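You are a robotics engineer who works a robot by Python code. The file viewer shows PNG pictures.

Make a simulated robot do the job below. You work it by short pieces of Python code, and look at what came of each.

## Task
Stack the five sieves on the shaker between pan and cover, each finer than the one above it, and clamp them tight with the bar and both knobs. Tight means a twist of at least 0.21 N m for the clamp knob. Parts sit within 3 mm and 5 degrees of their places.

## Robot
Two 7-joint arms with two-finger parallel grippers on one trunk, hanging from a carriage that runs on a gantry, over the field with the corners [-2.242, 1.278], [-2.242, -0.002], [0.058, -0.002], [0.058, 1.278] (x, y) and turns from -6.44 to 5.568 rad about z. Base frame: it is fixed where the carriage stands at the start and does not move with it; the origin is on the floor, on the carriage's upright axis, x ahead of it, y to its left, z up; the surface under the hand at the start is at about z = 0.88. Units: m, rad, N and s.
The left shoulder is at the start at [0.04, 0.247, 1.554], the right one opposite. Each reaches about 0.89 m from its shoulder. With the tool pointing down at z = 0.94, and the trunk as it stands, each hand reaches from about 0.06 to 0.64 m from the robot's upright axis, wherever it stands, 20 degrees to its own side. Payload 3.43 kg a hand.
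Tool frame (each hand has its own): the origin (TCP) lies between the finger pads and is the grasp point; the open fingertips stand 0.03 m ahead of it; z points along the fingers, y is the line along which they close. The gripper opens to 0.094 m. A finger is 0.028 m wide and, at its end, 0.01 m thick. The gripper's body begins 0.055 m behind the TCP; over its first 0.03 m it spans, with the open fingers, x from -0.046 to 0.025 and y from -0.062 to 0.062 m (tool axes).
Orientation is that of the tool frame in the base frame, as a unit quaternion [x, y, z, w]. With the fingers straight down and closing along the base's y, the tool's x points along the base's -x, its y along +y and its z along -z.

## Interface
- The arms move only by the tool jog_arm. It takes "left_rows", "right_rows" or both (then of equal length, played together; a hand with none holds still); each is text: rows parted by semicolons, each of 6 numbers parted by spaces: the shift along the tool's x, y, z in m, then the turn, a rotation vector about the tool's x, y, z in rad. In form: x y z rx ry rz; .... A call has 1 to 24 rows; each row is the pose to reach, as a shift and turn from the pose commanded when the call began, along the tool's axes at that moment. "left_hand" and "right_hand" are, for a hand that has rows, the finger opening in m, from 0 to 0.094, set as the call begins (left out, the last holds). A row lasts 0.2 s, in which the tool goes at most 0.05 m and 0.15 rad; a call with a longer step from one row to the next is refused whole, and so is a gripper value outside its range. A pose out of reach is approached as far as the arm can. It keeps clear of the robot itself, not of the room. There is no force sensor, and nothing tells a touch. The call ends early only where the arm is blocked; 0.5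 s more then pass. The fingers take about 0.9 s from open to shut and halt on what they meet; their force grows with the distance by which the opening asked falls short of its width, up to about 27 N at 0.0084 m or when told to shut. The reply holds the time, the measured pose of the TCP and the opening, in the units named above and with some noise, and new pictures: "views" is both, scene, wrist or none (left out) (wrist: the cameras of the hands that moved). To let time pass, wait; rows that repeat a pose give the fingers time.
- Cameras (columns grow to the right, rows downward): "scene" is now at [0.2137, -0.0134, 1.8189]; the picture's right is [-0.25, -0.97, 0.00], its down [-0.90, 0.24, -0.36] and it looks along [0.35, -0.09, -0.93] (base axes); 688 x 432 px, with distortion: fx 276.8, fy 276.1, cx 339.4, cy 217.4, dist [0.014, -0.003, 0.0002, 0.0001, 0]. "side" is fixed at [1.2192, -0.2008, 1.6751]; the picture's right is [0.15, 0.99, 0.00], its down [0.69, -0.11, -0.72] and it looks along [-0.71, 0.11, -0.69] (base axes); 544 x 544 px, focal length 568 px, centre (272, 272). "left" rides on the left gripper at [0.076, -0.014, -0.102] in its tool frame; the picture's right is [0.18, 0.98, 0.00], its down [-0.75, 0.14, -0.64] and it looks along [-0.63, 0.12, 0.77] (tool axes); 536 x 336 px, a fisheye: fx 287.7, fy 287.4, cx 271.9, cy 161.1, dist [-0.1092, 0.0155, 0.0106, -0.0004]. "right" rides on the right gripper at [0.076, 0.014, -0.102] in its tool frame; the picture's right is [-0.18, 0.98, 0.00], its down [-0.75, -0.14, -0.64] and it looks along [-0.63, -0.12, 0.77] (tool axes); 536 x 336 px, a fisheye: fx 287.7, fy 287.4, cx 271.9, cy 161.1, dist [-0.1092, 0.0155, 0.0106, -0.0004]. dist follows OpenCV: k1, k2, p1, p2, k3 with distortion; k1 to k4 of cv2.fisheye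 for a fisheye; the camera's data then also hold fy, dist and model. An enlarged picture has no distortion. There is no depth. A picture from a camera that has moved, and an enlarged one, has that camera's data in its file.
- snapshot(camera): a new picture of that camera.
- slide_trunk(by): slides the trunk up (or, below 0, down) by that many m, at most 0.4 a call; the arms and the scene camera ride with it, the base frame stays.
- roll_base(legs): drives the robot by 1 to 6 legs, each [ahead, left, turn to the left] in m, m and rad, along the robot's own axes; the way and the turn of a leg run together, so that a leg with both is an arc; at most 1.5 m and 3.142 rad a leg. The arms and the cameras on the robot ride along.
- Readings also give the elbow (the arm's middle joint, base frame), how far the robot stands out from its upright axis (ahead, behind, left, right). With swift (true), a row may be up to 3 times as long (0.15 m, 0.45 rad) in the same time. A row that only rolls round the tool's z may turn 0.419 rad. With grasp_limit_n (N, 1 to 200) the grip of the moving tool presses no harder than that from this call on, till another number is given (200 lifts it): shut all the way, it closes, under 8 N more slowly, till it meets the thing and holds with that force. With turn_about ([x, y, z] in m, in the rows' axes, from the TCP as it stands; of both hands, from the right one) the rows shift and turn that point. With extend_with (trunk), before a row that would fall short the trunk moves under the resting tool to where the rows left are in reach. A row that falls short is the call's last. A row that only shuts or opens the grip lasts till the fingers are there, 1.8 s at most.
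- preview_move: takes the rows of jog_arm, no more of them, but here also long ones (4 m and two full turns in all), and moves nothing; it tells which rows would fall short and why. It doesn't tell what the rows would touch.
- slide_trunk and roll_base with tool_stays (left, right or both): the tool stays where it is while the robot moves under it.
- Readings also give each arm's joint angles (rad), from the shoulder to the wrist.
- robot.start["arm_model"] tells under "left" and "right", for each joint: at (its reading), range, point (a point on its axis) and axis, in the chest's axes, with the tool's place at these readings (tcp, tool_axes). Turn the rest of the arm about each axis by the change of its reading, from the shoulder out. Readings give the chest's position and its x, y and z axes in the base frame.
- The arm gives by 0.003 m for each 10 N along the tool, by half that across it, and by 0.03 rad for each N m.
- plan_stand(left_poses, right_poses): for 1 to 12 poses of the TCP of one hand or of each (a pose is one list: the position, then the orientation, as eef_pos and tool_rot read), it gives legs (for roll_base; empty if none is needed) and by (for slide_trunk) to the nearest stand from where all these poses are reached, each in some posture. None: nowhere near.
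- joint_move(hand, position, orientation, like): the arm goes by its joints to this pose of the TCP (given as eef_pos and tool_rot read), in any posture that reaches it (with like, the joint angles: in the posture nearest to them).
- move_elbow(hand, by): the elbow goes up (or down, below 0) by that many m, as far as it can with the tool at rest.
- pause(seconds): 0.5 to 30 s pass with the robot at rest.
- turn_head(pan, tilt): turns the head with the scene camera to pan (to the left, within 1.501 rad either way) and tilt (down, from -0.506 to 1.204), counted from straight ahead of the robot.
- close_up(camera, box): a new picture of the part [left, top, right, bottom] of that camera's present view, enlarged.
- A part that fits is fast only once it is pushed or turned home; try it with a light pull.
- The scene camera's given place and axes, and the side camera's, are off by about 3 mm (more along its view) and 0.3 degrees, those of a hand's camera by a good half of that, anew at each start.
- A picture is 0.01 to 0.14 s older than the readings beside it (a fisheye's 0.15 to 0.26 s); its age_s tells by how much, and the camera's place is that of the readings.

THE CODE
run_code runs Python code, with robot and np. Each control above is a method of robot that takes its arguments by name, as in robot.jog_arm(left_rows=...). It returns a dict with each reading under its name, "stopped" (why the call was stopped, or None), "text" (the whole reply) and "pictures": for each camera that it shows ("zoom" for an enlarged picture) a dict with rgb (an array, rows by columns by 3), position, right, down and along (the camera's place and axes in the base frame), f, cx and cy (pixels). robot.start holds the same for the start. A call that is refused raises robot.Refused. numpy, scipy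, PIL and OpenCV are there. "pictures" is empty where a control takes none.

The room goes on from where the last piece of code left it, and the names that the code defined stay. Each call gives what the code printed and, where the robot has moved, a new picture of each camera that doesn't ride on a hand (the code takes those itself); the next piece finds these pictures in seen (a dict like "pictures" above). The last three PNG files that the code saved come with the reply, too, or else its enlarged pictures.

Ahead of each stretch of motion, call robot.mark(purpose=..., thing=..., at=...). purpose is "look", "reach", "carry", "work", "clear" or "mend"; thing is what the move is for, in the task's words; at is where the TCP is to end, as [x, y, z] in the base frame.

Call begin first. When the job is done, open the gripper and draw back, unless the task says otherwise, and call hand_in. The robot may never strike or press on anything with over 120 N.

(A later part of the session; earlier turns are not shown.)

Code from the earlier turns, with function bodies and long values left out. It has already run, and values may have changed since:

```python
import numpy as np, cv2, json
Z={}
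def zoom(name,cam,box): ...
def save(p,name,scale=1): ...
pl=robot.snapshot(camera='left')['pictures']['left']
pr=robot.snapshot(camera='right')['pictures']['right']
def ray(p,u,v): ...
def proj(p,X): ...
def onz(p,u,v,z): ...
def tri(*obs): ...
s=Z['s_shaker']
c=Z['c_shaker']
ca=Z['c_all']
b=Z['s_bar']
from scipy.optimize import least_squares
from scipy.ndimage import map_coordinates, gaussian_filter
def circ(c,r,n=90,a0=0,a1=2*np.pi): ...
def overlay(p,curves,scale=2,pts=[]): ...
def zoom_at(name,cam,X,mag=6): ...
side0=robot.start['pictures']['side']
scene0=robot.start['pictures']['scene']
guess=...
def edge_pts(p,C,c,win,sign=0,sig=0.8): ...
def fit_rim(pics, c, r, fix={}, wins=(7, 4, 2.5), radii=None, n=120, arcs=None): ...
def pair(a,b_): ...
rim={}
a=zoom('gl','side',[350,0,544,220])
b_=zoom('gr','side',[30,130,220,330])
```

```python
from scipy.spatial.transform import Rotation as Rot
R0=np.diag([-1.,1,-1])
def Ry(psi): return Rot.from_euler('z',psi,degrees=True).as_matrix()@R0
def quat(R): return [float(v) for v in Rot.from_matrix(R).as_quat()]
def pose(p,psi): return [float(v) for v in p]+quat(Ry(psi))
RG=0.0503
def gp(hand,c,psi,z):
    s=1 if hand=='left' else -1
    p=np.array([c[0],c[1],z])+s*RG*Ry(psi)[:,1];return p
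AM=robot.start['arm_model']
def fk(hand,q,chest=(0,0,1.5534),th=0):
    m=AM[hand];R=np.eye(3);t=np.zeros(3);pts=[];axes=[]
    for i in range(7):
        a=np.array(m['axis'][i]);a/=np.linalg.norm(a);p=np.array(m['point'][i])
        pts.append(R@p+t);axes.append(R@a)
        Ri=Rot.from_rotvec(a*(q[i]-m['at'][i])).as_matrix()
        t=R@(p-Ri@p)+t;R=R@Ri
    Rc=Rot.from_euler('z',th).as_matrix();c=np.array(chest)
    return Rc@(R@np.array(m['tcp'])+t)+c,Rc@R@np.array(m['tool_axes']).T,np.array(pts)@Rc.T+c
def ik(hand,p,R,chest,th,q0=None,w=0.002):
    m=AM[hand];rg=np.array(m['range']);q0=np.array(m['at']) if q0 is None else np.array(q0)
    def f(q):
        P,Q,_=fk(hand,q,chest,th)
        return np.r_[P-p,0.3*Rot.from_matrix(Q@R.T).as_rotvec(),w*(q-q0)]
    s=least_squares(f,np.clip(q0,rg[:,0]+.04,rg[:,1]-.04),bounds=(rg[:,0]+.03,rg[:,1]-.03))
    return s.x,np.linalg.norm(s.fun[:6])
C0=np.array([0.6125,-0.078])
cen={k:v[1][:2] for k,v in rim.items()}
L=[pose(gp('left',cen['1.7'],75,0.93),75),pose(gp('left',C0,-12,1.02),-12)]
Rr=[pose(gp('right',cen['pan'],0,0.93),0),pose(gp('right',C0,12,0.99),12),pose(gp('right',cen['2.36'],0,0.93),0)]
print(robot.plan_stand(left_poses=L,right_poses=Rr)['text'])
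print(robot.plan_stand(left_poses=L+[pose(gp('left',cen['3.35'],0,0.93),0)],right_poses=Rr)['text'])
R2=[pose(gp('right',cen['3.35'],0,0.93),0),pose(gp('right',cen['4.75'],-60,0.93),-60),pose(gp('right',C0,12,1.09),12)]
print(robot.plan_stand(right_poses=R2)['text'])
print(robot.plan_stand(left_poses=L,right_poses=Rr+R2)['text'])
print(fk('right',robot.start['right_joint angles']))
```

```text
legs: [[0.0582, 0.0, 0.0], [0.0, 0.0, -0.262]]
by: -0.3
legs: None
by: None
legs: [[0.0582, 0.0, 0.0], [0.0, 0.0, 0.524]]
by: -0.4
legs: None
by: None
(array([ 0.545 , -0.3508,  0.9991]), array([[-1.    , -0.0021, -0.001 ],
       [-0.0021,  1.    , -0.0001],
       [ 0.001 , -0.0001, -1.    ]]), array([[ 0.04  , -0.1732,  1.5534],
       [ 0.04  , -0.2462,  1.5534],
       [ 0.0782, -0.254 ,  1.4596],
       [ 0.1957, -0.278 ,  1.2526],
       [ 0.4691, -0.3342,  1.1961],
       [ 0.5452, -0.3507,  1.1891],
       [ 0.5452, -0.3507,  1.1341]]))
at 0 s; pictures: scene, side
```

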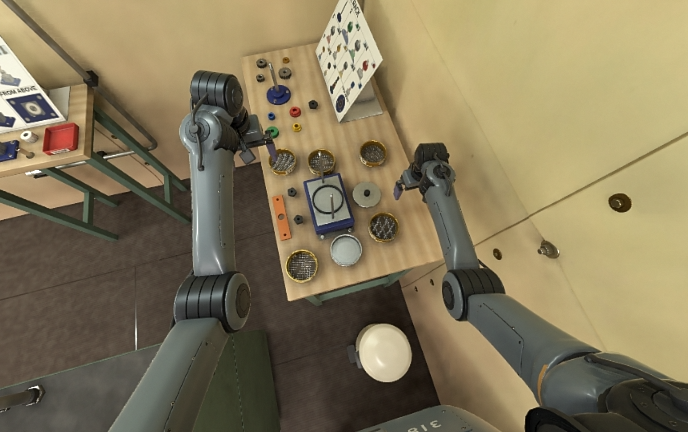

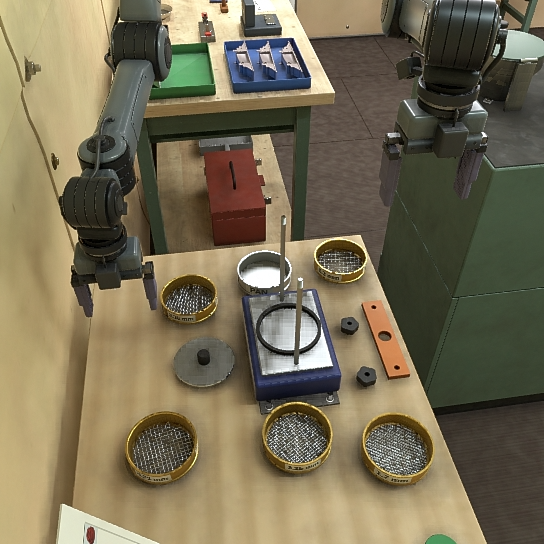

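```python
import time
tasks={'Rpan':('right',gp('right',cen['pan'],0,0.93),0),
'Rput0':('right',gp('right',C0,12,0.99),12),
'Lpan':('left',gp('left',cen['pan'],-12,0.93),-12),
'Lput0':('left',gp('left',C0,-12,0.99),-12),
'L1.7':('left',gp('left',cen['1.7'],70,0.93),70),
'L1.7a':('left',gp('left',cen['1.7'],30,0.93),30),
'L3.35':('left',gp('left',cen['3.35'],0,0.93),0),
'L2.36':('left',gp('left',cen['2.36'],-12,0.93),-12),
'R3.35':('right',gp('right',cen['3.35'],0,0.93),0),
'R4.75':('right',gp('right',cen['4.75'],-50,0.93),-50),
'Rput4':('right',gp('right',C0,12,1.13),12),
'Lput5':('left',gp('left',C0,-12,1.16),-12),
'L6.3':('left',gp('left',cen['6.3'],0,0.93),0),
'Rcov':('right',np.array([0.618,-0.224,0.925]),0),
'Rcovp':('right',np.array([*C0,1.18]),0),
'Lbar':('left',np.array([0.612,0.096,0.915]),0),
'Lbarp':('left',np.array([*C0,1.18]),0),
'Lk1':('left',np.array([0.695,0.039,0.92]),0),
'Lk1p':('left',np.array([0.682,-0.078,1.18]),0),
'Rk1p':('right',np.array([0.682,-0.078,1.18]),0)}
print('            ',' '.join(f'{k:>6}' for k in tasks))
for th in(-0.55,-0.4,-0.25,0,0.25,0.45):
  for cz in (1.55,1.42,1.32):
    row=[]
    for k,(h,p,psi) in tasks.items():
        q,e=ik(h,p,Ry(psi),(0.058,0,cz),th,q0=[0.7,0.3,0.3,1.0,0,-1.5,0])
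        row.append(f'{q[3]:6.2f}' if e<0.001 else '     -')
    print(f'{th:5.2f} {cz:5.2f} ',' '.join(row))
```

```text
Rpan  Rput0   Lpan  Lput0   L1.7  L1.7a  L3.35  L2.36  R3.35  R4.75  Rput4  Lput5   L6.3   Rcov  Rcovp   Lbar  Lbarp    Lk1   Lk1p   Rk1p
-0.55  1.55    1.02      -   1.57   1.33      -      -      -   1.04      -      -      -      -   1.82      -      -   1.27      -   0.84   1.46      -
-0.55  1.42    1.46      -   1.96   1.67   0.85   0.83   0.64   1.50      -      -      -      -   2.22      -      -   1.69      -   1.34      -      -
-0.55  1.32    1.67      -      -      -   1.16   1.12   0.98      -      -      -      -      -   2.47      -      -      -      -   1.57      -      -
-0.40  1.55    1.17      -   1.47   1.17      -      -      -   0.84      -      -      -   1.60   1.75      -      -   1.13      -   0.54   1.28      -
-0.40  1.42    1.59      -   1.86   1.52   0.57   0.49      -   1.35      -      -      -      -   2.15   0.56      -   1.57      -   1.18      -      -
-0.40  1.32       -      -      -      -   0.93   0.90   0.68   1.56      -      -      -      -      -   0.94      -   1.79      -   1.41      -      -
-0.25  1.55    1.31      -   1.35   0.97      -      -      -   0.60      -      -   1.01   1.44   1.67      -   1.11   0.96   1.39      -   1.07      -
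-0.25  1.42    1.71   0.99   1.75   1.36      -      -      -   1.19      -      -      -      -   2.06   0.90      -   1.43      -   0.96      -      -
-0.25  1.32       -   1.18      -      -   0.61   0.54      -   1.42      -      -      -      -      -   1.17      -   1.66      -   1.23      -      -
 0.00  1.55    1.50   0.93   1.13   0.39      -      -      -      -      -      -   1.35   1.13   1.51   0.71   1.43   0.44   1.07      -      -   1.07
 0.00  1.42    1.89   1.33   1.56   1.03      -      -      -      -      -      -      -      -   1.90   1.26      -   1.15      -      -      -      -
 0.00  1.32       -      -      -   1.22      -      -      -      -      -   0.72      -      -      -   1.48      -   1.39      -   0.83      -      -
 0.25  1.55    1.67   1.26   0.87      -      -      -      -      -      -      -   1.62      -   1.32   1.08      -      -      -      -      -   1.41
 0.25  1.42    2.06   1.60   1.36      -      -      -      -      -   0.21   0.85      -      -   1.72   1.51      -   0.75      -      -      -      -
 0.25  1.32       -      -   1.57      -      -      -      -      -   0.82   1.14      -      -      -   1.72      -   1.07      -      -      -      -
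 0.45  1.55    1.77   1.45      -      -      -      -      -      -      -   0.40   1.79      -   1.15   1.26      -      -      -      -      -      -
 0.45  1.42    2.17   1.77   1.19      -      -      -      -      -   0.86   1.10      -      -   1.57   1.67      -      -      -      -      -      -
 0.45  1.32       -      -      -      -      -      -      -      -   1.14   1.34      -      -      -      -      -      -      -      -      -      -
at 0 s; pictures: none, as the robot has not moved
```

```python
def feas(h,p,psi,th,cz):
    best=None
    for q0 in ([0.7,0.1,0.1,1.0,0,-1.5,0],):
        q,e=ik(h,p,Ry(psi),(0.058,0,cz),th,q0=q0)
    return f'{q[3]:5.2f}/{q[5]:5.2f}' if e<0.001 else '     -     '
for th in(-0.45,-0.55):
  for cz in (1.48,1.45,1.42,1.39):
    print(th,cz,feas('left',gp('left',cen['1.7'],55,0.928),55,th,cz),feas('left',gp('left',C0,-12,1.035),-12,th,cz),feas('right',gp('right',cen['2.36'],0,0.97),0,th,cz))
for th in(0.45,0.55,0.65):
  for cz in (1.51,1.48,1.45,1.42):
    print(th,cz,feas('right',gp('right',cen['3.35'],0,0.928),0,th,cz),feas('right',gp('right',cen['4.75'],-30,0.928),-30,th,cz),feas('right',gp('right',C0,12,1.085),12,th,cz),feas('right',gp('right',C0,12,1.11),12,th,cz),feas('right',gp('right',cen['2.36'],0,0.97),0,th,cz))
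zoom_at('Sring','side',[*C0,0.95],5);zoom_at('Cring','scene',[*C0,0.95],6)
xi,e=fit_rim([Z['Sring'],Z['Cring']],[*C0,0.95],0.048,wins=(5,4,2.5));print(xi,e)
xo,e=fit_rim([Z['Sring'],Z['Cring']],[*C0,0.95],0.055,wins=(5,4,2.5));print(xo,e)
cs=[circ(xi[:3],xi[3]),circ(xo[:3],xo[3])]
save(pair(overlay(Z['Sring'],cs,2)[150:900,150:950],overlay(Z['Cring'],cs,2)[150:700,400:1000]),'oring')
c=rim['2.36'][1][:3]
cs=[circ(c,0.052),circ(c-[0,0,0.022],0.052),circ(c-[0,0,0.025],0.054),circ(c-[0,0,0.035],0.047)]
save(overlay(Z['S2.36'],cs,3)[400:1400,300:1400],'oprof')
```

```text
-0.45 1.48  0.29/-1.16  1.54/-1.83  1.33/-1.64
-0.45 1.45  0.54/-1.31  1.60/-1.91  1.41/-1.72
-0.45 1.42  0.69/-1.43      -       1.48/-1.80
-0.45 1.39  0.81/-1.54      -       1.54/-1.88
-0.55 1.48  0.60/-1.28  1.64/-1.85  1.22/-1.61
-0.55 1.45  0.75/-1.40  1.70/-1.93  1.30/-1.69
-0.55 1.42  0.87/-1.51      -       1.38/-1.77
-0.55 1.39  0.97/-1.61      -       1.44/-1.85
0.45 1.51      -       0.59/-1.25  1.78/-1.92      -       1.91/-1.61
0.45 1.48  0.52/-1.27  0.77/-1.37      -           -       2.00/-1.69
0.45 1.45  0.72/-1.41  0.91/-1.48      -           -       2.07/-1.78
0.45 1.42  0.85/-1.51  1.02/-1.57      -           -       2.15/-1.86
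0.55 1.51  0.54/-1.23  0.73/-1.31  1.86/-1.94      -       1.94/-1.60
0.55 1.48  0.74/-1.36  0.89/-1.42      -           -       2.03/-1.68
0.55 1.45  0.89/-1.47  1.01/-1.51      -           -       2.11/-1.77
0.55 1.42  1.00/-1.57  1.11/-1.60      -           -       2.18/-1.85
0.65 1.51  0.74/-1.31  0.83/-1.34  1.92/-1.95      -       1.97/-1.59
0.65 1.48  0.89/-1.42  0.97/-1.44      -           -       2.05/-1.68
0.65 1.45  1.01/-1.52  1.08/-1.54      -           -       2.13/-1.76
0.65 1.42  1.11/-1.61  1.17/-1.63      -           -       2.20/-1.85
[ 0.6112 -0.0769  0.9496  0.0479] 0.6263028907964479
[ 0.6119 -0.0774  0.9505  0.0557] 0.7110510614139666
at 0 s; pictures: oring.png, oprof.png
```

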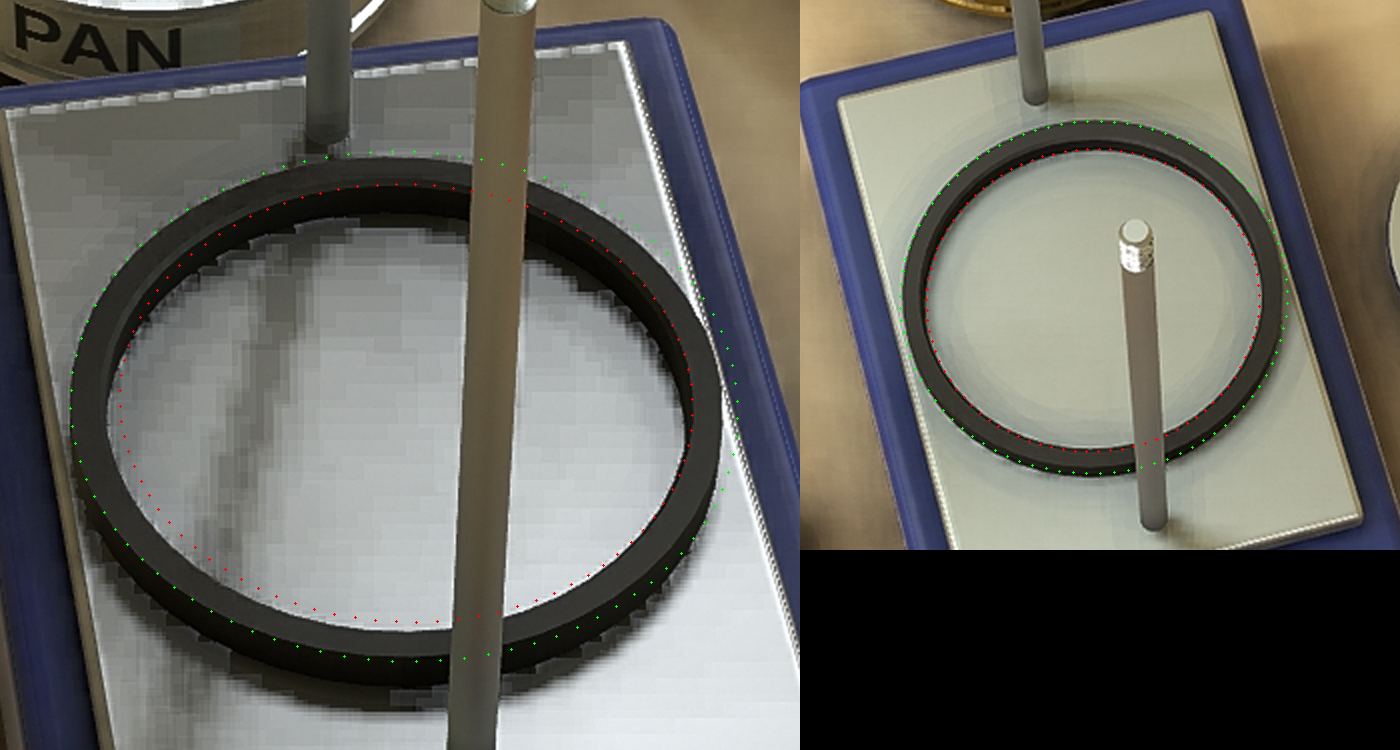

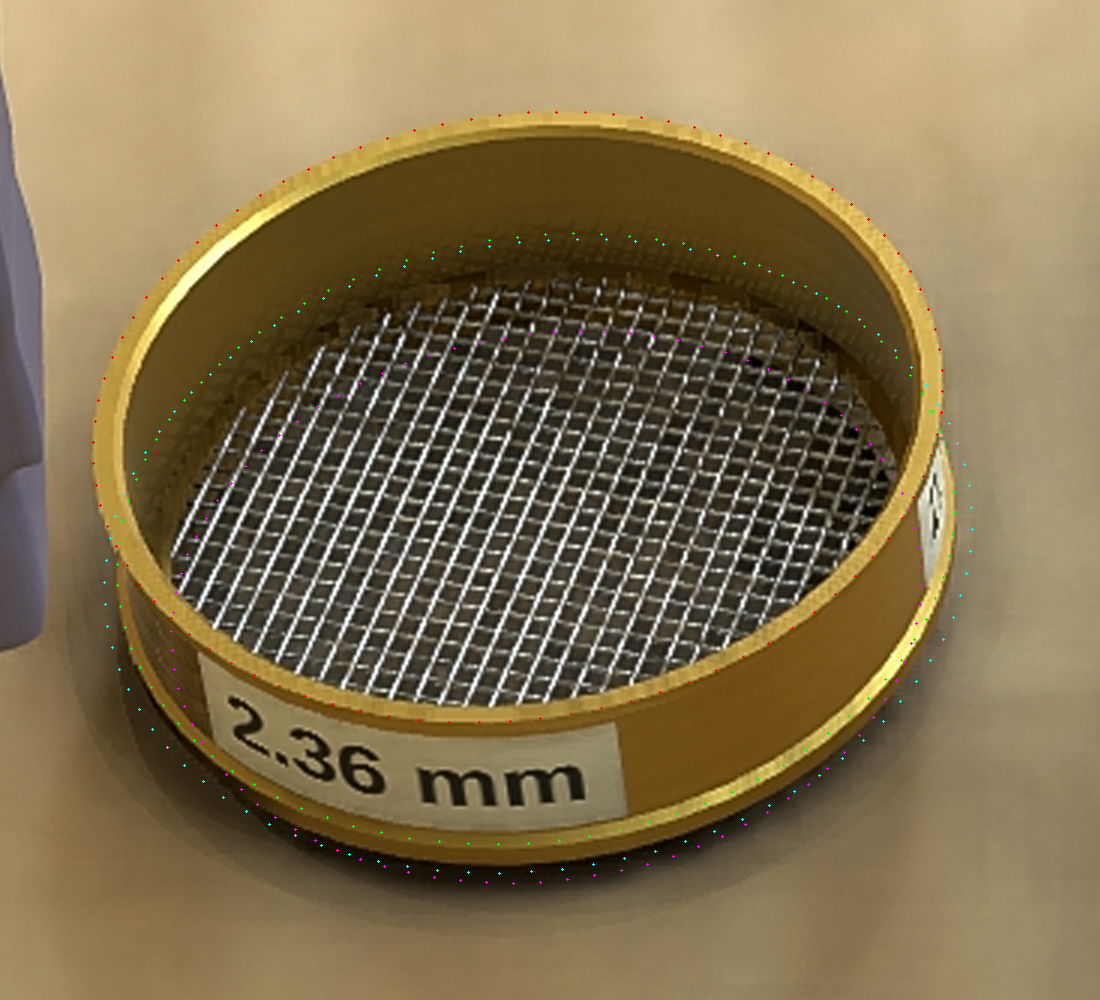

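```python
st=robot.start
def meas(r,h): return np.array(r[h+'_eef_pos']),Rot.from_quat(r[h+'_tool_rot']).as_matrix()
def finger_curves(p,R,w):
    out=[]
    for s in(-1,1):
        y0=s*w/2;y1=s*(w/2+0.01)
        V=[(-.014,y0,.03),(.014,y0,.03),(.014,y1,.03),(-.014,y1,.03),(-.014,y0,.03),(-.014,y0,-.04),(.014,y0,-.04),(.014,y0,.03)]
        P=np.concatenate([np.linspace(a,b,12) for a,b in zip(V[:-1],V[1:])])
        out.append(P@R.T+p)
    return out
for h in('right','left'):
    p,R=meas(st,h)
    a=zoom_at('t1','side',p,4 if h=='left' else 5);b_=zoom_at('t2','scene',p,5)
    cs=finger_curves(p,R,0.094)
    save(pair(overlay(a,cs,2)[200:900],overlay(b_,cs,2)[100:800,300:1100]),'f'+h)
save(pair(overlay(pl,finger_curves(*meas(st,'left'),0.094),2),overlay(pr,finger_curves(*meas(st,'right'),0.094),2)),'fw')
r=robot.snapshot(camera='right');print(r.keys(),r['text'],r['pictures']['right']['position'])
r=robot.snapshot(camera='right');print(r['pictures']['right']['position'])
```

```text
dict_keys(['stopped', 'text', 'taken', 'pictures']) taken [ 0.4697 -0.3341  1.1018]
[ 0.4697 -0.3341  1.1018]
at 0 s; pictures: fright.png, fleft.png
```

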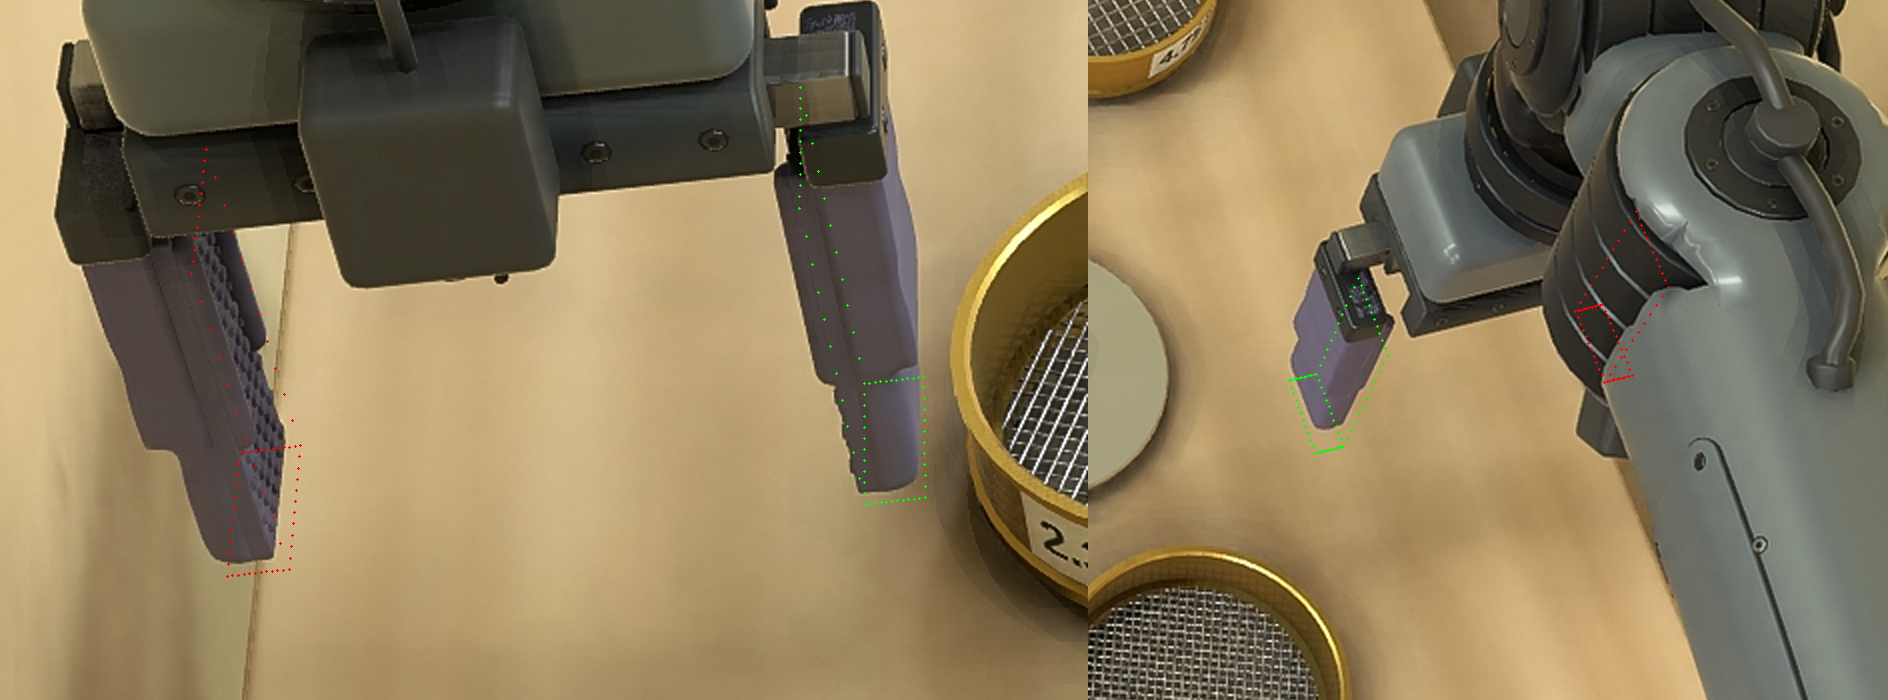

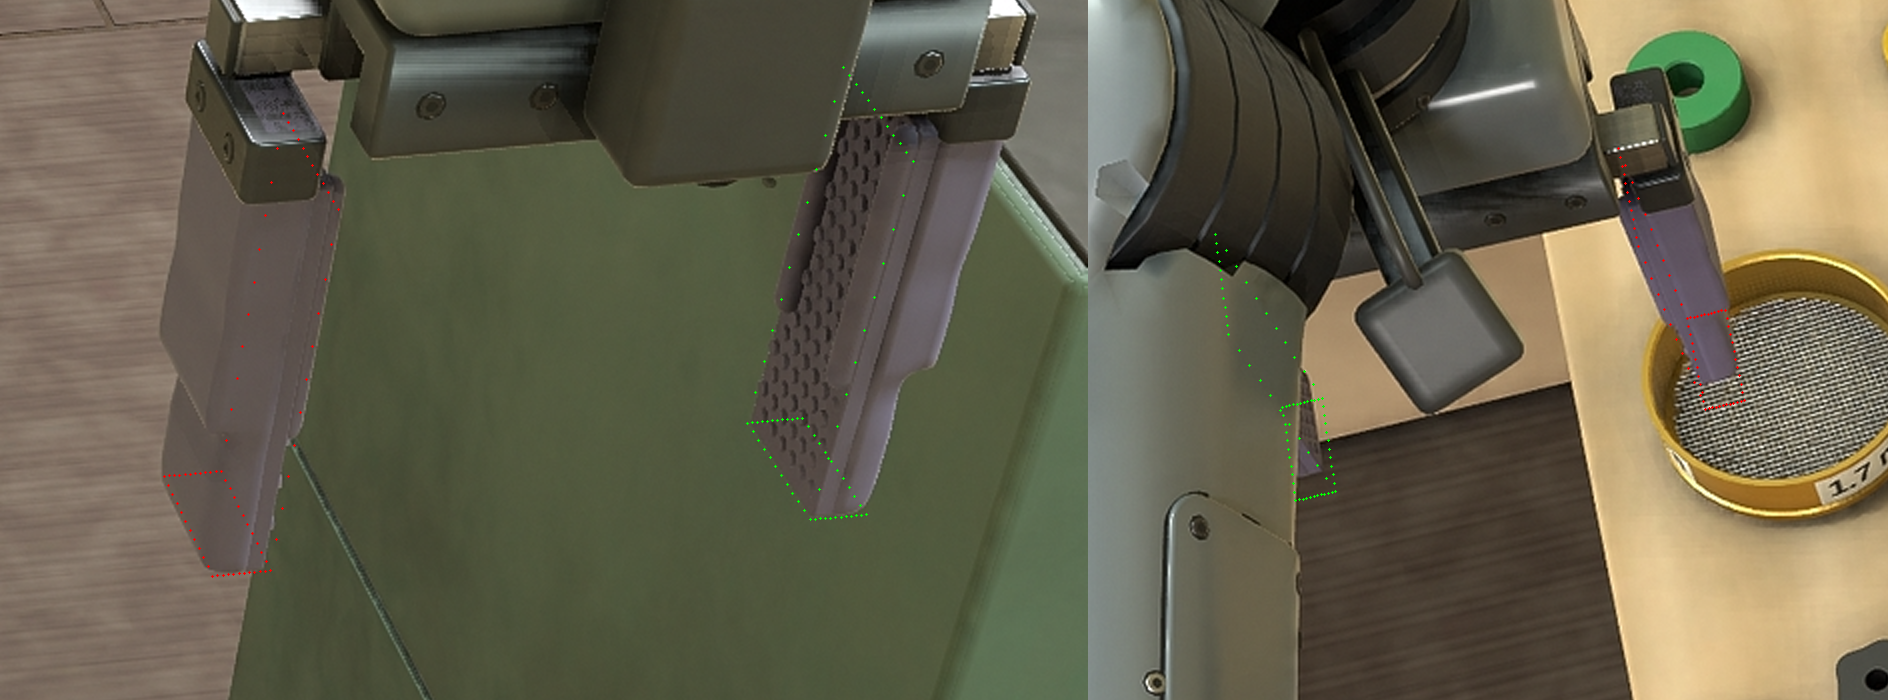

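View /workdir/runs/start0/fw.png

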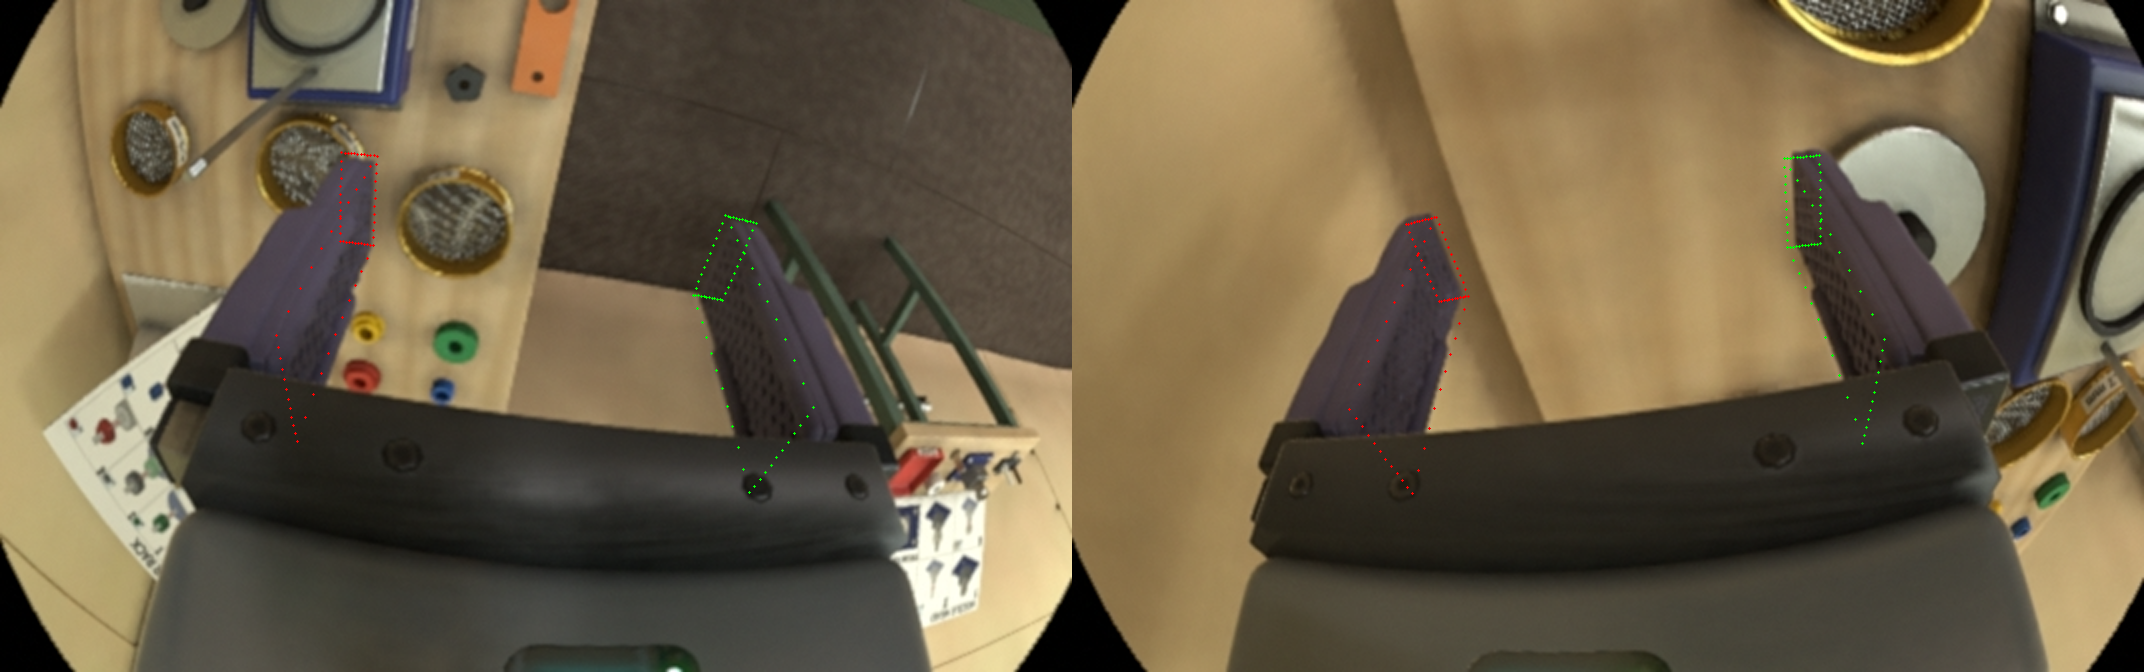

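```python
OFF=np.array([0.0025,-0.002,0.003])   # fixed cameras minus robot
cmd={h:[np.array(st[h+'_eef_pos']),Ry(0)] for h in('left','right')}
last=st
def yaw_of(R): return np.degrees(np.arctan2(-R[0,1],R[1,1]))
def dense(h,wps,blend=0.03):
    # wps: (pos, psi[, blend]); returns dense array of x,y,z,psi
    p0,Rr=cmd[h];y0=yaw_of(Rr)
    y1=wps[0][1];y0+=360*np.round((y1-y0)/360)
    P=[np.r_[p0,y0]]+[np.r_[w[0],w[1]] for w in wps];B=[0]+[w[2] if len(w)>2 else blend for w in wps]
    out=[P[0]]
    for i in range(1,len(P)-1):
        a,b,c=P[i-1],P[i],P[i+1]
        la=max(np.linalg.norm((b-a)[:3]),1e-6);lc=max(np.linalg.norm((c-b)[:3]),1e-6)
        s=b+(a-b)*min(B[i]/la,0.5);e=b+(c-b)*min(B[i]/lc,0.5)
        out+=list(np.linspace(out[-1],s,30)[1:])
        out+=[(1-t)**2*s+2*t*(1-t)*b+t*t*e for t in np.linspace(0,1,30)[1:]]
    out+=list(np.linspace(out[-1],P[-1],30)[1:])
    return np.array(out)
def cost(D,v,w): 
    d=np.diff(D,axis=0);return np.r_[0,np.cumsum(np.maximum(np.linalg.norm(d[:,:3],axis=1)/v,np.abs(np.radians(d[:,3]))/w)+1e-9)]
def profile(n,ramp=2.5,rampe=3.5):
    t=np.arange(n)+0.5;vv=np.minimum(1,np.minimum(t/ramp,(n-t)/rampe));return np.cumsum(vv)
def plan(paths,v=0.042,w=0.135,blend=0.03,n=None):
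    D={h:dense(h,wp,blend) for h,wp in paths.items()};S={h:cost(d,v,w) for h,d in D.items()}
    tot=max(s[-1] for s in S.values())
    if n is None:
        n=1
        while profile(n)[-1]<tot: n+=1
    pr=profile(n);pr=pr/pr[-1]
    return {h:np.stack([np.interp(pr*S[h][-1],S[h],D[h][:,k]) for k in range(4)],1) for h in D}
def rows_of(h,T):
    p0,Rr=cmd[h];rows=[]
    for t in T:
        d=Rr.T@(t[:3]-p0);rv=Rot.from_matrix(Rr.T@Ry(t[3])).as_rotvec()
        rows.append(' '.join(f'{x:.5f}' for x in [*d,*rv]))
    return ';'.join(rows)
def show(r,hs=('left','right')):
    for h in hs:
        p,R=meas(r,h)
        print(h,p,'yaw %.1f'%yaw_of(R),'z',R[:,2],'err',(p-cmd[h][0])*1000,'w',r[h+'_gripper_width'],'elbow',r[h+'_elbow'],'q',r[h+'_joint angles'])
    print('t',r['time_s'],'chest',r['chest position'],r['robot x, y, heading'],'stopped',r['stopped'])
def run(T,grip={},views='none',quiet=False,**kw):
    global last
    n=len(next(iter(T.values())))
    for i in range(0,n,24):
        a={}
        for h,t in T.items():
            a[h+'_rows']=rows_of(h,t[i:i+24])
            if h in grip: a[h+'_hand']=grip[h]
        r=robot.jog_arm(views=views,**a,**kw);last=r
        for h,t in T.items(): cmd[h]=[t[i:i+24][-1][:3].copy(),Ry(t[i:i+24][-1][3])]
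        if r['stopped']:
            print('STOPPED',r['text']);raise RuntimeError('stopped')
    if not quiet: show(r,tuple(T))
    return r
def prev(T):
    print({h:len(t) for h,t in T.items()},robot.preview_move(**{h+'_rows':rows_of(h,t[:24]) for h,t in T.items()})['text'])
def hold(h,w,n=1,**kw):
    p,R=cmd[h];return run({h:np.array([np.r_[p,yaw_of(R)]]*n)},{h:w},**kw)
def resync(r,hs=('left','right')):
    global last
    last=r
    for h in hs: cmd[h]=list(meas(r,h))
def box(x0,x1,y0,y1,z0,z1,n=5):
    return np.array([[x,y,z] for x in np.linspace(x0,x1,n) for y in np.linspace(y0,y1,n*2) for z in np.linspace(z0,z1,n)])
def gpts(h):
    s=1 if h=='right' else -1
    ring=np.concatenate([circ([0,0,z],r,24) for z,r in[(-.11,.036),(-.13,.04),(-.15,.05),(-.19,.058)]])
    return np.concatenate([box(-.025,.025,-.052,.052,-.11,-.055),box(-.047,-.025,-.017,.017,-.11,-.055),box(.062,.108,s*.016-.02,s*.016+.02,-.135,-.092),box(.03,.07,s*.012-.008,s*.012+.008,-.13,-.11),box(-.015,.015,-.03,.03,-.055,.03),ring])
C=np.array([*C0,0])-OFF;C[2]=0
RODS=[C[:2]+[-0.0695,0],C[:2]+[0.0695,0]];RTOP=1.127
def rod_clear(P):
    return min(np.min(np.hypot(np.maximum(np.linalg.norm(P[:,:2]-r,axis=1)-0.004,0),np.maximum(P[:,2]-RTOP,0))) for r in RODS)
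def check(T,held=None):
    for h,t in T.items():
        g=gpts(h);t=np.concatenate([np.linspace(a,b,5) for a,b in zip(t[:-1],t[1:])]) if len(t)>1 else t
        a=min(rod_clear(g@Ry(x[3]).T+x[:3]) for x in t)
        s='%s gripper-rod %.3f'%(h,a)
        if held==h:
            sv=circ([0,RG*(1 if h=='right' else -1),0.04],0.052,72)
            s+=' sieve-rod %.3f'%min(rod_clear(sv@Ry(x[3]).T+x[:3]) for x in t)
        print(s)
W={k:np.array([*v[1][:2],0.917])-OFF for k,v in rim.items()}
print(W,C)
g=gp('right',W['pan'],0,0.926)
robot.mark(purpose='reach',thing='pan',at=[float(x) for x in g])
r=robot.roll_base(legs=[[0.056,0,0]],tool_stays='right');resync(r);show(r)
T=plan({'right':[(g+[0,-0.02,0.06],0),(g+[0,0,0.035],0)]});check(T);prev(T)
```

```text
{'pan': array([ 0.4298, -0.0919,  0.914 ]), '1.7': array([0.8253, 0.0491, 0.914 ]), '2.36': array([ 0.4756, -0.2397,  0.914 ]), '3.35': array([ 0.7861, -0.0929,  0.914 ]), '4.75': array([ 0.7725, -0.2939,  0.914 ]), '6.3': array([0.4149, 0.0628, 0.914 ])} [ 0.61  -0.076  0.   ]
left [0.6887 0.098  1.2455] yaw -0.0 z [ 0.    -0.002 -1.   ] err [0. 0. 0.] w 0.0939 elbow [0.3476, 0.1774, 1.343] q [0.78, -0.202, -0.079, 1.119, -0.253, -1.929, 0.436]
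right [ 0.5432 -0.3495  0.9996] yaw 0.1 z [ 0.  0. -1.] err [0. 0. 0.] w 0.0938 elbow [0.1913, -0.2671, 1.2287] q [0.204, 0.047, 0.225, 1.34, -0.002, -1.548, -0.23]
t 1.6 chest [0.0529, 0.0006, 1.5539] [0.0529, -0.0001, 0.002] stopped None
right gripper-rod 0.071
{'right': 9} every row is in reach
at 2 s; pictures: scene, side
```

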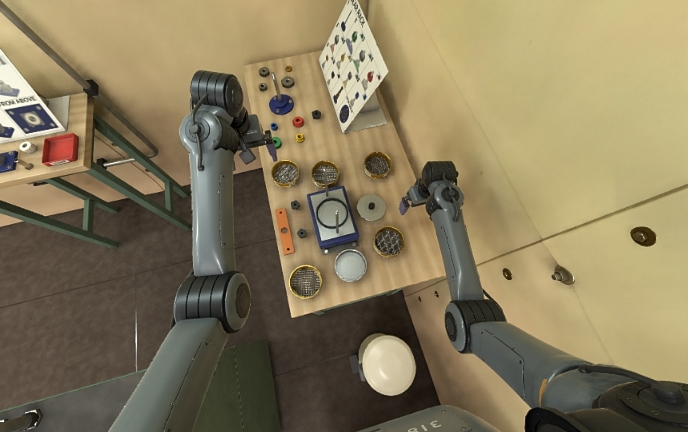

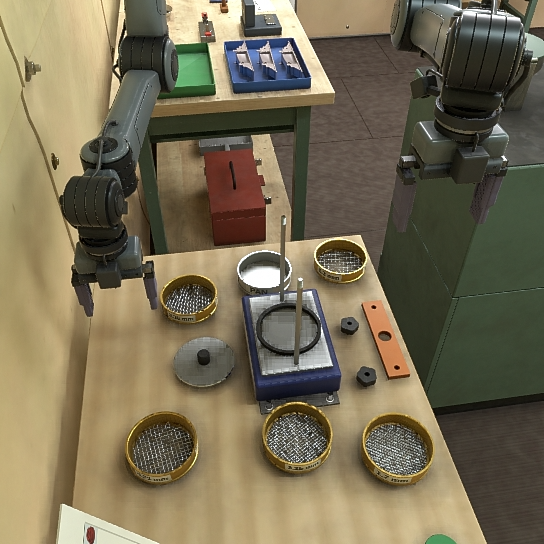

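```python
g=gp('right',W['pan'],12,0.926)
robot.mark(purpose='reach',thing='pan',at=[float(x) for x in g])
T=plan({'right':[(g+[0,-0.005,0.065],12),(g+[0,0,0.03],12)]});check(T)
r=run(T,{'right':0.032},views='wrist')
p=r['pictures']['right']
x,e=fit_rim([p],W['pan'],0.052,fix={3:0.052},wins=(6,4,2.5));print(x,e,W['pan'])
save(overlay(p,[circ(x[:3],x[3]),circ(W['pan'],0.052)],3),'w')
```

```text
right gripper-rod 0.061
right [ 0.4397 -0.1409  0.9551] yaw 12.1 z [ 0.0022 -0.0018 -1.    ] err [-0.5447  0.2469 -0.9   ] w 0.0317 elbow [0.0987, -0.2421, 1.214] q [-0.075, 0.019, -0.307, 1.545, 0.084, -1.466, 0.012]
t 4.1 chest [0.0525, 0.0006, 1.554] [0.0526, -0.0001, 0.002] stopped None
[ 0.4276 -0.0896  0.9069  0.052 ] 0.5113452400760887 [ 0.4298 -0.0919  0.914 ]
at 4 s; pictures: scene, side, w.png
```

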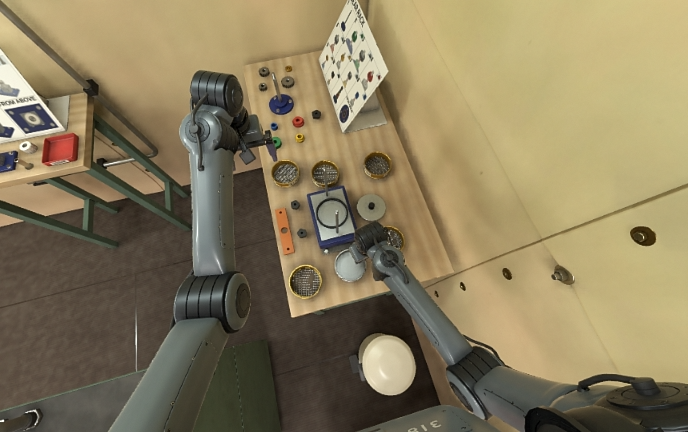

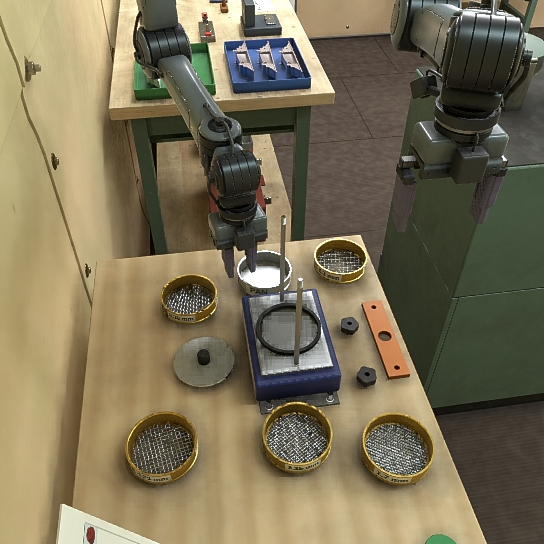

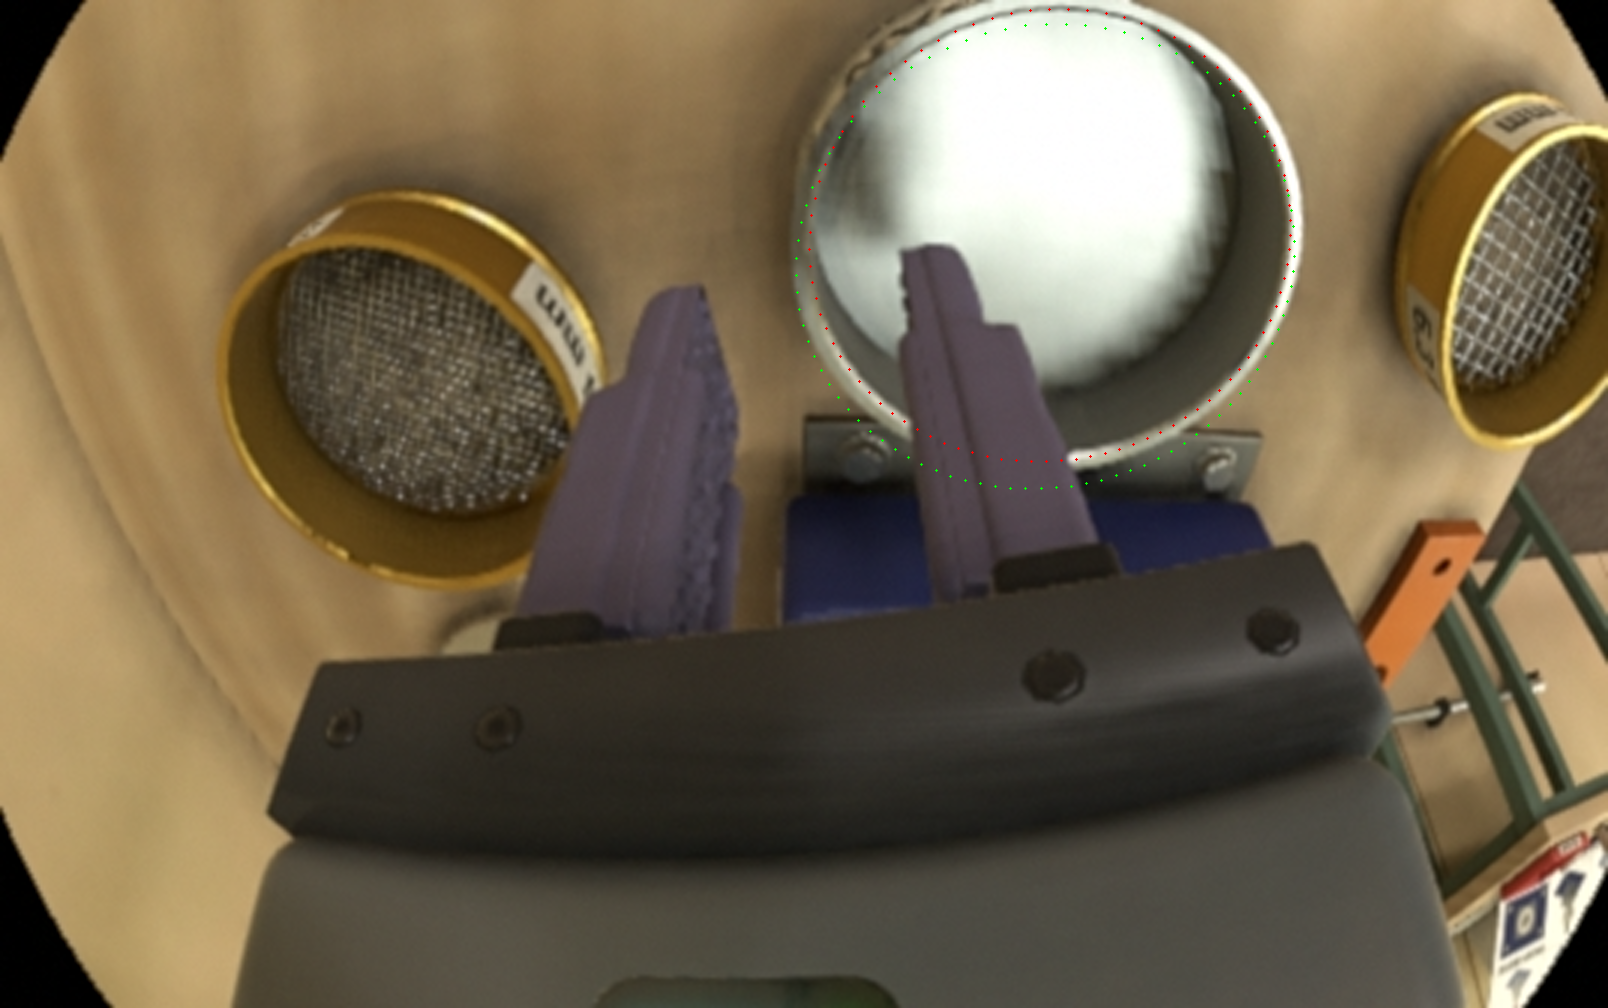

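```python
from scipy.optimize import minimize
from scipy.ndimage import sobel
def grads(p,sig=0.8):
    im=np.asarray(p['rgb']).astype(float)
    return gaussian_filter(im,(sig,sig,0),order=(0,1,0)),gaussian_filter(im,(sig,sig,0),order=(1,0,0))
def samp(G,uv):
    h,w=G.shape[:2];u=np.clip(uv[:,0],0,w-1.001);v=np.clip(uv[:,1],0,h-1.001)
    i=v.astype(int);j=u.astype(int);a=(v-i)[:,None];b=(u-j)[:,None]
    ok=(uv[:,0]>0)&(uv[:,0]<w-1)&(uv[:,1]>0)&(uv[:,1]<h-1)
    return (G[i,j]*(1-a)*(1-b)+G[i+1,j]*a*(1-b)+G[i,j+1]*(1-a)*b+G[i+1,j+1]*a*b)*ok[:,None]
def escore(p,G,Cv):
    uv=proj(p,Cv);t=np.gradient(uv,axis=0);t/=np.linalg.norm(t,axis=1)[:,None]+1e-9
    gx,gy=samp(G[0],uv),samp(G[1],uv)
    gn=np.linalg.norm(gx*t[:,1:2]-gy*t[:,0:1],axis=1);gt=np.linalg.norm(gx*t[:,0:1]+gy*t[:,1:2],axis=1)
    return np.mean(np.sqrt(np.maximum(gn-gt,0)+1))
RIM=[(0.052,0),(0.0481,-0.001)]
def rimc(x,model=RIM,n=160):
    out=[]
    for r_,dz in model:
        Cv=circ([0,0,dz],r_,n)
        if len(x)>3: Cv=Cv@Rot.from_rotvec([x[3],x[4],0]).as_matrix().T
        out.append(Cv+x[:3])
    return out
def fit2(pics,c,model=RIM,rng=(0.004,0.004,0.004),tilt=False,N=500,sig=0.9,seed=0):
    rs=np.random.RandomState(seed);c=np.array(c,float);rng=np.array(rng,float)
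    if tilt: c=np.r_[c,0,0][:5];rng=np.r_[rng,0.03,0.03]
    fr=rng>0;sc=np.array([1,1,1,20,20][:len(c)])*1e-3
    def mk(s):
        Gs=[grads(p,s) for p in pics]
        def f(y):
            x=c.copy();x[fr]+=y*sc[fr]
            return -sum(escore(p,G,Cv) for p,G in zip(pics,Gs) for Cv in rimc(x,model))
        return f
    f1=mk(sig*1.6);f2=mk(sig)
    Y=rs.uniform(-1,1,(N,fr.sum()))*(rng/sc)[fr];Y[0]=0;s=np.array([f1(y) for y in Y])
    best=[]
    for y in Y[np.argsort(s)[:5]]:
        sim=lambda y,d:np.vstack([y,y+d*np.eye(len(y))])
        y=minimize(f1,y,method='Nelder-Mead',options=dict(xatol=.05,fatol=.005,initial_simplex=sim(y,.7))).x
        m=minimize(f2,y,method='Nelder-Mead',options=dict(xatol=.02,fatol=.002,initial_simplex=sim(y,.3)));best.append((m.fun,m.x))
    fb,y=min(best,key=lambda a:a[0]);x=c.copy();x[fr]+=y*sc[fr]
    return x,round(-fb/len(pics)/len(model),2)
for k in guess:
    x,s=fit2([Z['S'+k],Z['C'+k]],[*rim[k][1][:2],0.917]);print(k,x,s);rim[k]=(x,x)
x,s=fit2([p],W['pan'],rng=(.005,.005,.006));print('hand',x,s)
x2,s=fit2([p],W['2.36'],rng=(.006,.006,.006));print('hand',x2,s)
save(overlay(p,rimc(x)+rimc(x2),3),'w')
save(pair(overlay(Z['S3.35'],rimc(rim['3.35'][0]),2)[150:900,150:950],overlay(Z['C3.35'],rimc(rim['3.35'][0]),2)[150:700,400:1000]),'o')
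```

```text
pan [ 0.4323 -0.0941  0.9172] 6.13
1.7 [0.8289 0.0462 0.9183] 4.27
2.36 [ 0.4786 -0.2418  0.9185] 4.53
3.35 [ 0.7891 -0.0964  0.9195] 4.7
4.75 [ 0.7752 -0.2958  0.92  ] 4.25
6.3 [0.4179 0.0608 0.9163] 5.43
hand [ 0.4233 -0.0928  0.9164] 5.33
hand [ 0.4681 -0.24    0.9164] 3.96
at 4 s; pictures: w.png, o.png
```

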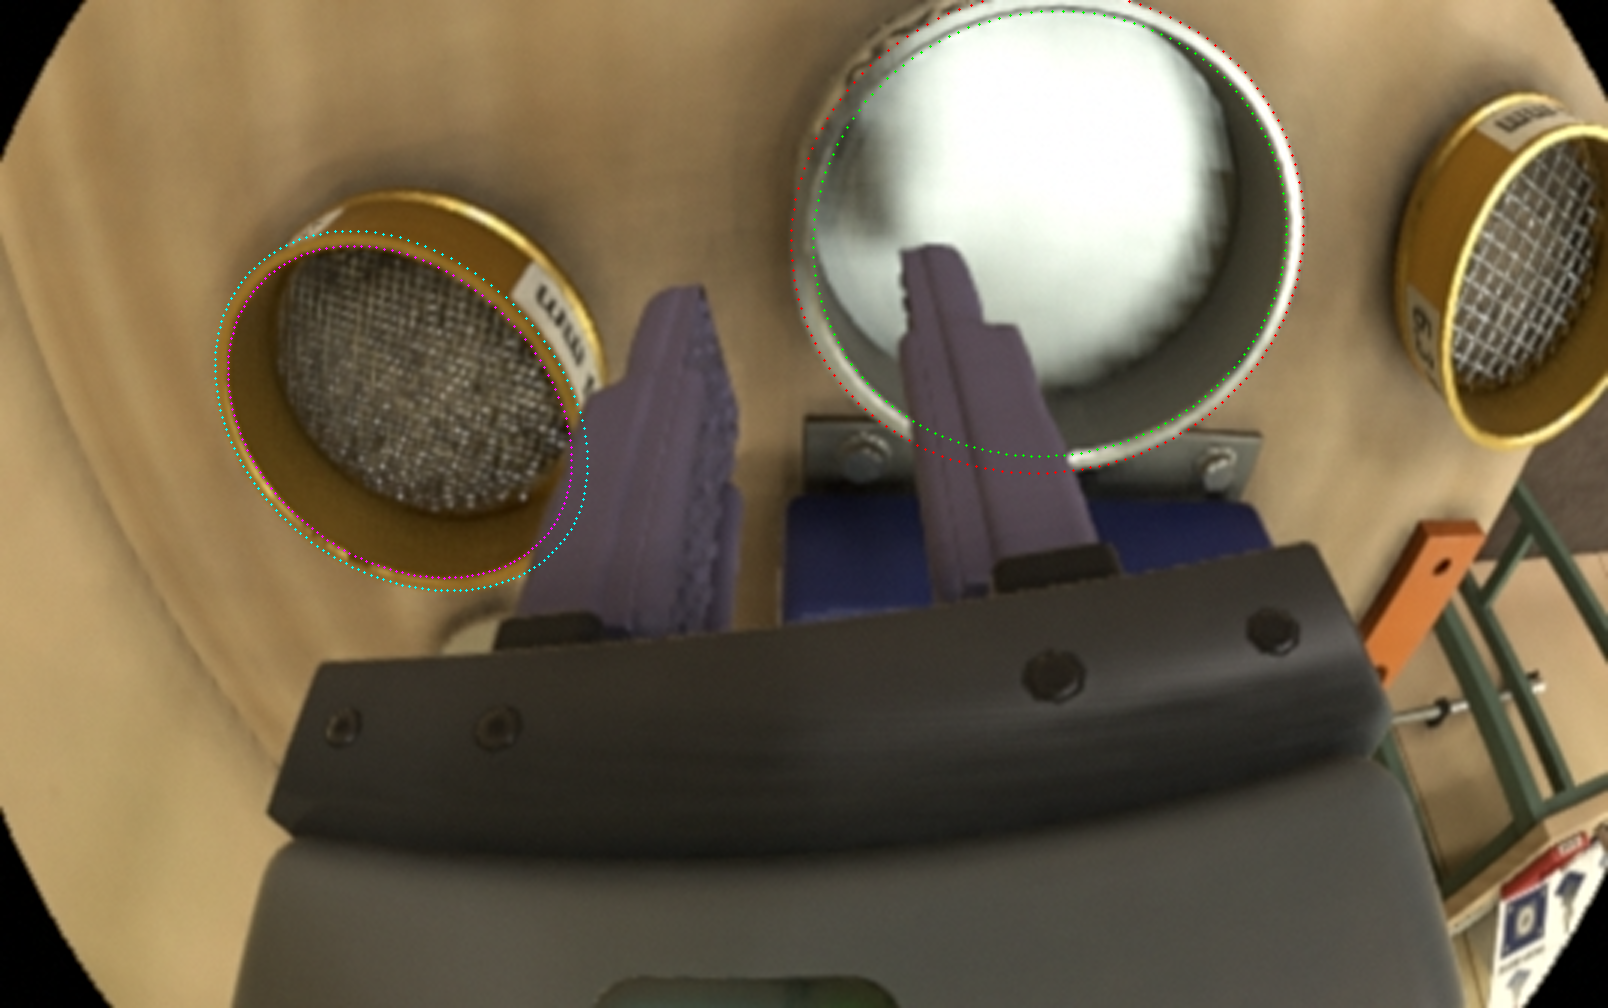

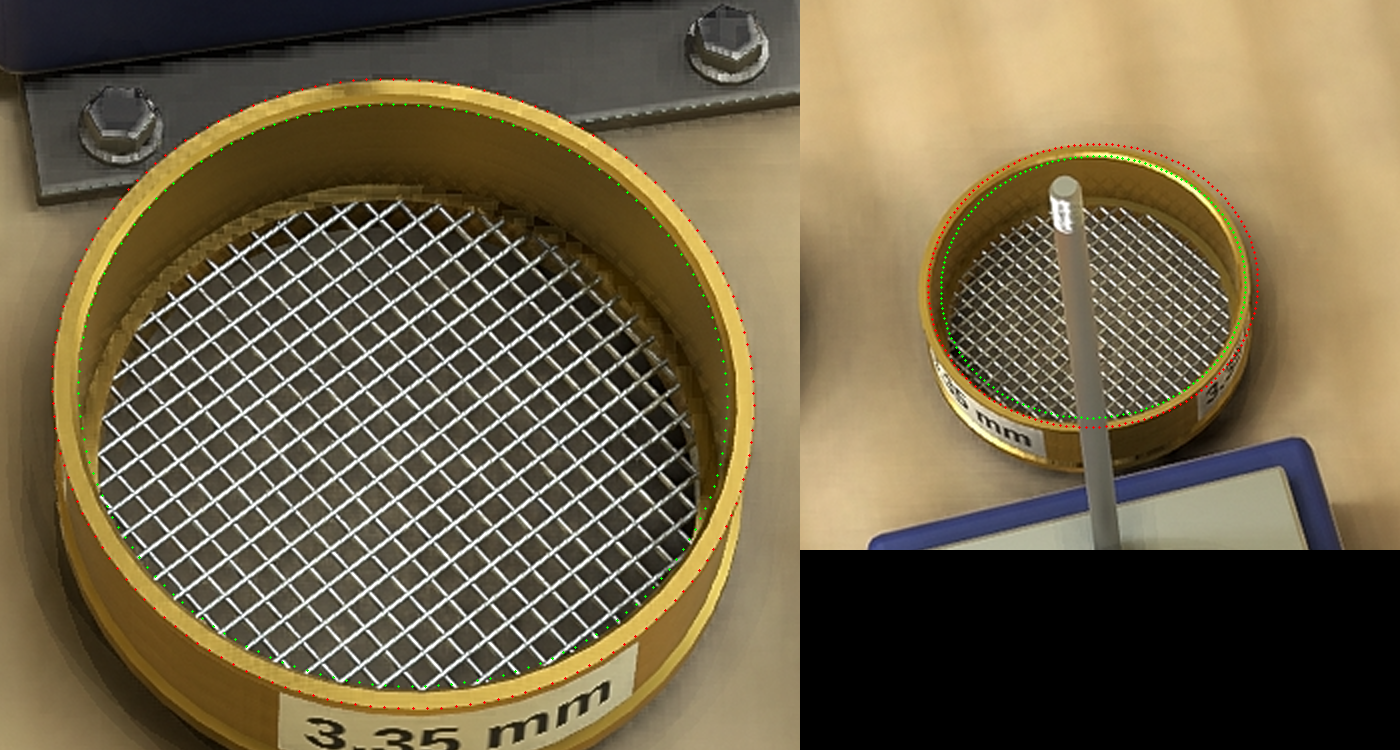

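```python
pp,RR=meas(last,'right');print(p['age_s'])
p1=robot.snapshot(camera='right')['pictures']['right'];print(p1['position'],p['position'],p1['age_s'])
print(fit2([p1],x,rng=(.003,.003,.003)))
a=zoom_at('t1','side',pp+[0,0.02,-0.01],5);b_=zoom_at('t2','scene',pp+[0,0.02,0],5)
cs=finger_curves(pp,RR,0.032)
save(pair(overlay(a,cs+rimc(x),2),overlay(b_,cs+rimc(x),2)[:,200:1100]),'f')
save(overlay(p1,cs,3)[100:700,400:1200],'w')
```

```text
0.202
[ 0.3612 -0.1414  1.0576] [ 0.3612 -0.1414  1.0576] 0.202
(array([ 0.4233, -0.0928,  0.9164]), np.float64(5.2))
at 4 s; pictures: f.png, w.png
```

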